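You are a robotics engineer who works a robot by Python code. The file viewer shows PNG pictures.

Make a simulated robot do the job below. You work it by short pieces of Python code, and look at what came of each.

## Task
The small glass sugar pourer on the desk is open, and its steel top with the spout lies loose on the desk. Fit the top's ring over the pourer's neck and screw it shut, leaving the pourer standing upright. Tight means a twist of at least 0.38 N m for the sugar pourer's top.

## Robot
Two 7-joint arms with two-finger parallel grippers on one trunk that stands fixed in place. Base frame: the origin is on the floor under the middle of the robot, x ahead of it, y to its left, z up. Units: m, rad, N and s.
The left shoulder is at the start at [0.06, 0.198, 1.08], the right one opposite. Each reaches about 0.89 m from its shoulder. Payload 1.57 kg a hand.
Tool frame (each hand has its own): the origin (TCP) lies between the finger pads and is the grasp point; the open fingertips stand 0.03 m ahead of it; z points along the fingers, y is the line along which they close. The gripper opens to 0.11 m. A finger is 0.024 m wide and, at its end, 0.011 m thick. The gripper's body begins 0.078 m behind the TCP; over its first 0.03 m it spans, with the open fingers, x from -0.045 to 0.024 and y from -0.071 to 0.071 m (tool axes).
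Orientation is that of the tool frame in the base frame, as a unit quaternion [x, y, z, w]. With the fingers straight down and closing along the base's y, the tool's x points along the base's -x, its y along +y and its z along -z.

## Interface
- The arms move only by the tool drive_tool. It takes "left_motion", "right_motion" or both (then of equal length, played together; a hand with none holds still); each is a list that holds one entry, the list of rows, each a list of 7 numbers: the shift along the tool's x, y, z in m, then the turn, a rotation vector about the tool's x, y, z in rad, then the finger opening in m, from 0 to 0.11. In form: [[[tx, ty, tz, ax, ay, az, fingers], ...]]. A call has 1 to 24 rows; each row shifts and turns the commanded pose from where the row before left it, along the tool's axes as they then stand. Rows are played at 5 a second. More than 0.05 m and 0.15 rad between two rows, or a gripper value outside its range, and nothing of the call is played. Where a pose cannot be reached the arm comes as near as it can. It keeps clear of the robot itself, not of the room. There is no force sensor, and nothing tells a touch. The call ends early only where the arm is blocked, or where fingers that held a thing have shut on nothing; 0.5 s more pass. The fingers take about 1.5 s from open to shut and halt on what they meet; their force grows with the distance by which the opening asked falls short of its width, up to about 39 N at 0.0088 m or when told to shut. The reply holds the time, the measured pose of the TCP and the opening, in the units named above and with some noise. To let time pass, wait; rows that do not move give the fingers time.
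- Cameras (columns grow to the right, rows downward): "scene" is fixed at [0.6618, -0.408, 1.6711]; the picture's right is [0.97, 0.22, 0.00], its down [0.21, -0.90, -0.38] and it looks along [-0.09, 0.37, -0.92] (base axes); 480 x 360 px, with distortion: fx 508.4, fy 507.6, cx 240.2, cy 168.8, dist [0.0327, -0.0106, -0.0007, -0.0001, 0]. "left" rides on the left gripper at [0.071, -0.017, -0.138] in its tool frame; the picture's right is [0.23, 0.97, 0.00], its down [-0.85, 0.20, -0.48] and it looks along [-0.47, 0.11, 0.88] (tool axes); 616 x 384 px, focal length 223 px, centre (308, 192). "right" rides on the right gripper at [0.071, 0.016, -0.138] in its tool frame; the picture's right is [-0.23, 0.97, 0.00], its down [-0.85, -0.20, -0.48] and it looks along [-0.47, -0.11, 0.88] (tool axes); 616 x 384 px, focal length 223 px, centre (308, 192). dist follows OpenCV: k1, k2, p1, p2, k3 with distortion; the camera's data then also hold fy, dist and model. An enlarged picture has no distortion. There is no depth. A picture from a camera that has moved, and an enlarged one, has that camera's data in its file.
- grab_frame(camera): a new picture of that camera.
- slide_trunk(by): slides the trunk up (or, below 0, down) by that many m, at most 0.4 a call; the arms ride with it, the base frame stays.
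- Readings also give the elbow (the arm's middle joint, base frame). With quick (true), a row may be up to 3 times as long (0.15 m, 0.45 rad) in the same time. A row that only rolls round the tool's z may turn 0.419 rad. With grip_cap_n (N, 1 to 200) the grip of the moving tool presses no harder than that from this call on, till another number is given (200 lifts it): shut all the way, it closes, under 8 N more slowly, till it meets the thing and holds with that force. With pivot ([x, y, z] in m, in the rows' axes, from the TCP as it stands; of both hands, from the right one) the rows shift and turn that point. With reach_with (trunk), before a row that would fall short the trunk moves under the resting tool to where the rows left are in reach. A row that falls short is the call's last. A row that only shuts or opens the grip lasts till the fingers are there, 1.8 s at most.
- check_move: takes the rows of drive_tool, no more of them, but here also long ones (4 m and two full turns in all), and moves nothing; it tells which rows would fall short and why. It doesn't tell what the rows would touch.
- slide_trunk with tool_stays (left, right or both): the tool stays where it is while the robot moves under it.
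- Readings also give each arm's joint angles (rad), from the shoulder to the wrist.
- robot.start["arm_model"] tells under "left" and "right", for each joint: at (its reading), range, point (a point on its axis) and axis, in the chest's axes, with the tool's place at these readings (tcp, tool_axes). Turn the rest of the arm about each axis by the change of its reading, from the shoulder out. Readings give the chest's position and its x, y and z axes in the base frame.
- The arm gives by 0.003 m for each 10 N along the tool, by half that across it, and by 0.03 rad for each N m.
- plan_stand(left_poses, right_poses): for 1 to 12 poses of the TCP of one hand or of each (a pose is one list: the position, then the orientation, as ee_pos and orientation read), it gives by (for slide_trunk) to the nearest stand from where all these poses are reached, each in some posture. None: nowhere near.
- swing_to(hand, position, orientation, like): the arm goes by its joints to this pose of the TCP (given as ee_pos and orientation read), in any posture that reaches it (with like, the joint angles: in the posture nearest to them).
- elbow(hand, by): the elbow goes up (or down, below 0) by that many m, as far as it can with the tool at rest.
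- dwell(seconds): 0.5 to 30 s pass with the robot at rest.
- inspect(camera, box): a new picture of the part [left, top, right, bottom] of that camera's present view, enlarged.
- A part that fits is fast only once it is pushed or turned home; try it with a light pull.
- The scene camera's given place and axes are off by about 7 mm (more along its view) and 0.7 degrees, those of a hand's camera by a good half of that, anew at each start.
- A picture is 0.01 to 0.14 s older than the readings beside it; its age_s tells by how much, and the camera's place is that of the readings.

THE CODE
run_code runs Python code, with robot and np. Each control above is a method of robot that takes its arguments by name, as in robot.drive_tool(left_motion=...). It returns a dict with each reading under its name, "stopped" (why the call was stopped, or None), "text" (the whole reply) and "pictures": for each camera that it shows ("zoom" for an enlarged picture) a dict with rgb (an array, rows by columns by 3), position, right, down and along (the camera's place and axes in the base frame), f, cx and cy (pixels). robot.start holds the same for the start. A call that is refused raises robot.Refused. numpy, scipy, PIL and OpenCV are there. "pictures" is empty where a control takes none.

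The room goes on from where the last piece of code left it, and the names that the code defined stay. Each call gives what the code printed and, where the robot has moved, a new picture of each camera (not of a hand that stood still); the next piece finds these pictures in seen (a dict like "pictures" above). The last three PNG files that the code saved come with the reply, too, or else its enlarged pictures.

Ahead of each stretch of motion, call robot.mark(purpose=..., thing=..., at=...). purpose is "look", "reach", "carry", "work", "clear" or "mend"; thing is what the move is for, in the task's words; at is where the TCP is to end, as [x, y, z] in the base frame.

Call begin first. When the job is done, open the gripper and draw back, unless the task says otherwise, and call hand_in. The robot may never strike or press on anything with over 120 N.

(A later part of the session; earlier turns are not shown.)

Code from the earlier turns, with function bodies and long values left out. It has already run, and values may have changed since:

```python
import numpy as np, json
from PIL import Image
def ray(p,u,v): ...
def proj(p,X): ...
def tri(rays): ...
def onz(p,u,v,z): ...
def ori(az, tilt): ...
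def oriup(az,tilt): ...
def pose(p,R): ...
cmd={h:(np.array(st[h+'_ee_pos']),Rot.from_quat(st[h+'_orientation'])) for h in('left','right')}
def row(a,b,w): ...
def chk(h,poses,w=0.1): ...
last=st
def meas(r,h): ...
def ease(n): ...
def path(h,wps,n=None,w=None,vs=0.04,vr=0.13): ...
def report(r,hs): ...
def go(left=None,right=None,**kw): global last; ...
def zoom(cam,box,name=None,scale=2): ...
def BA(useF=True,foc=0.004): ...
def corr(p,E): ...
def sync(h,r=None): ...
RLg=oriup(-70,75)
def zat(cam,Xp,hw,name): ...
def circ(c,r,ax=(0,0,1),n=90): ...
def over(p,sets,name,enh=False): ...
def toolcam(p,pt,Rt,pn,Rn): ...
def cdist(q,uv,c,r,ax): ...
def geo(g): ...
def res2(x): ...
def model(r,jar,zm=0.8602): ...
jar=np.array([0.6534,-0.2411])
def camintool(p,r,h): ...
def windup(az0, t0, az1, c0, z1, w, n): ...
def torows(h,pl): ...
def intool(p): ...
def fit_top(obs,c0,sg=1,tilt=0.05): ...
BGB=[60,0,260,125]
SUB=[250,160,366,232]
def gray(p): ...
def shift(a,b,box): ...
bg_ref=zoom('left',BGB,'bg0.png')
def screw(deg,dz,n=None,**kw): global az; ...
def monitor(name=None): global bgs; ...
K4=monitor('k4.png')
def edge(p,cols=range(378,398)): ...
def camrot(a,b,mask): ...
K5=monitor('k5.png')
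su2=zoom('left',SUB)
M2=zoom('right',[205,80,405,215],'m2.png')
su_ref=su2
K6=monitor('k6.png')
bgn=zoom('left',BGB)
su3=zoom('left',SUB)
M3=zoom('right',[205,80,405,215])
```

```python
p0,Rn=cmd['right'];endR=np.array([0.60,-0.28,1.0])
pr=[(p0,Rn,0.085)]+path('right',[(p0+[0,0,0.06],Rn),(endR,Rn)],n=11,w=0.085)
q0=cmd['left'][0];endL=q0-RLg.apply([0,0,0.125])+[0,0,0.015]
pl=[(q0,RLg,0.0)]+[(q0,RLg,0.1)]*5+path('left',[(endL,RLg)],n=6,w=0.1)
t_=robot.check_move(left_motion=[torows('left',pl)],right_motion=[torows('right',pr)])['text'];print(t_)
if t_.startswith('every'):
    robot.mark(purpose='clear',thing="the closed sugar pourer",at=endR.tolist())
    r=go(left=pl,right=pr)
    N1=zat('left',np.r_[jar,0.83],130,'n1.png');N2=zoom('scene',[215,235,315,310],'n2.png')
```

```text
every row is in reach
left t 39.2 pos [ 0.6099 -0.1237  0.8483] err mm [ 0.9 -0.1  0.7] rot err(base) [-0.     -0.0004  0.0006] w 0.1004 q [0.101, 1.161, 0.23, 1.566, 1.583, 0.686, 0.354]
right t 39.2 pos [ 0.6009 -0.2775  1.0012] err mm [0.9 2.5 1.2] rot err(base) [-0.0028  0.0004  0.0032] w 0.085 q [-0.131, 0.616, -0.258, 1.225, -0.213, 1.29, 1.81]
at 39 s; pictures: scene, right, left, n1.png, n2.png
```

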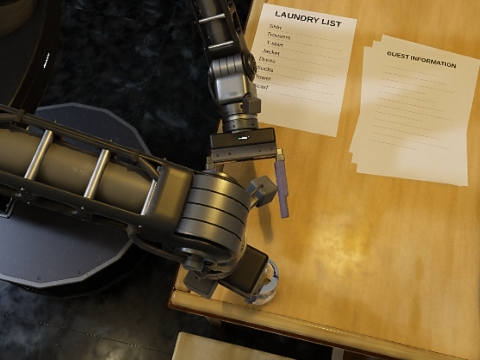

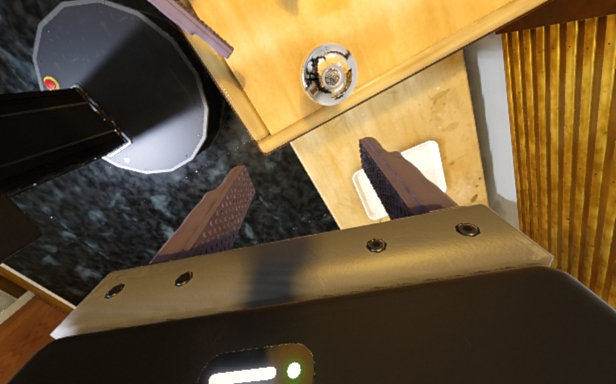

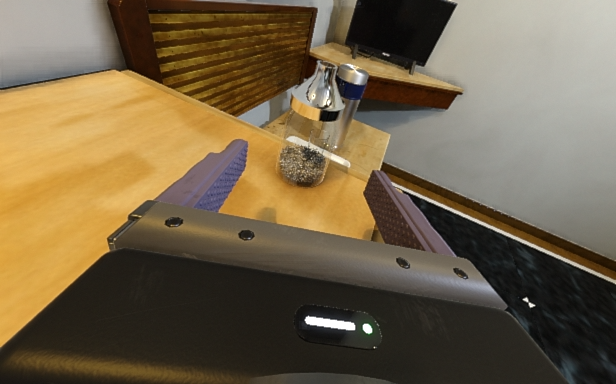

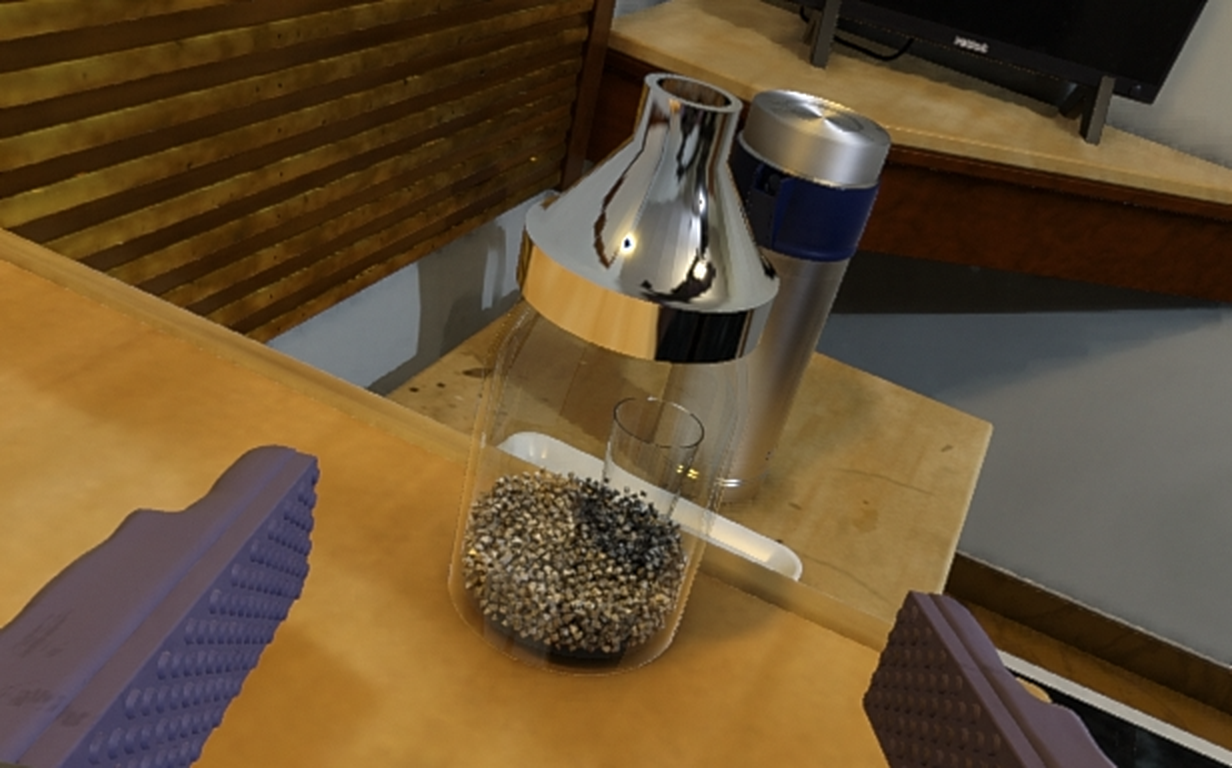

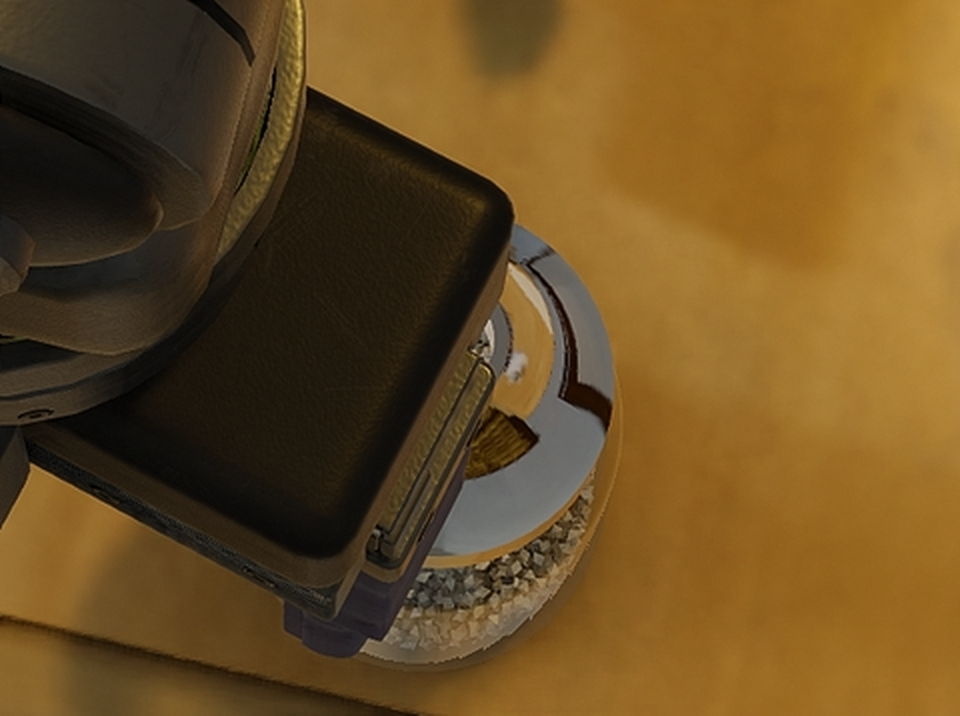

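Request:
hand_in()

```text
Handed in.
```

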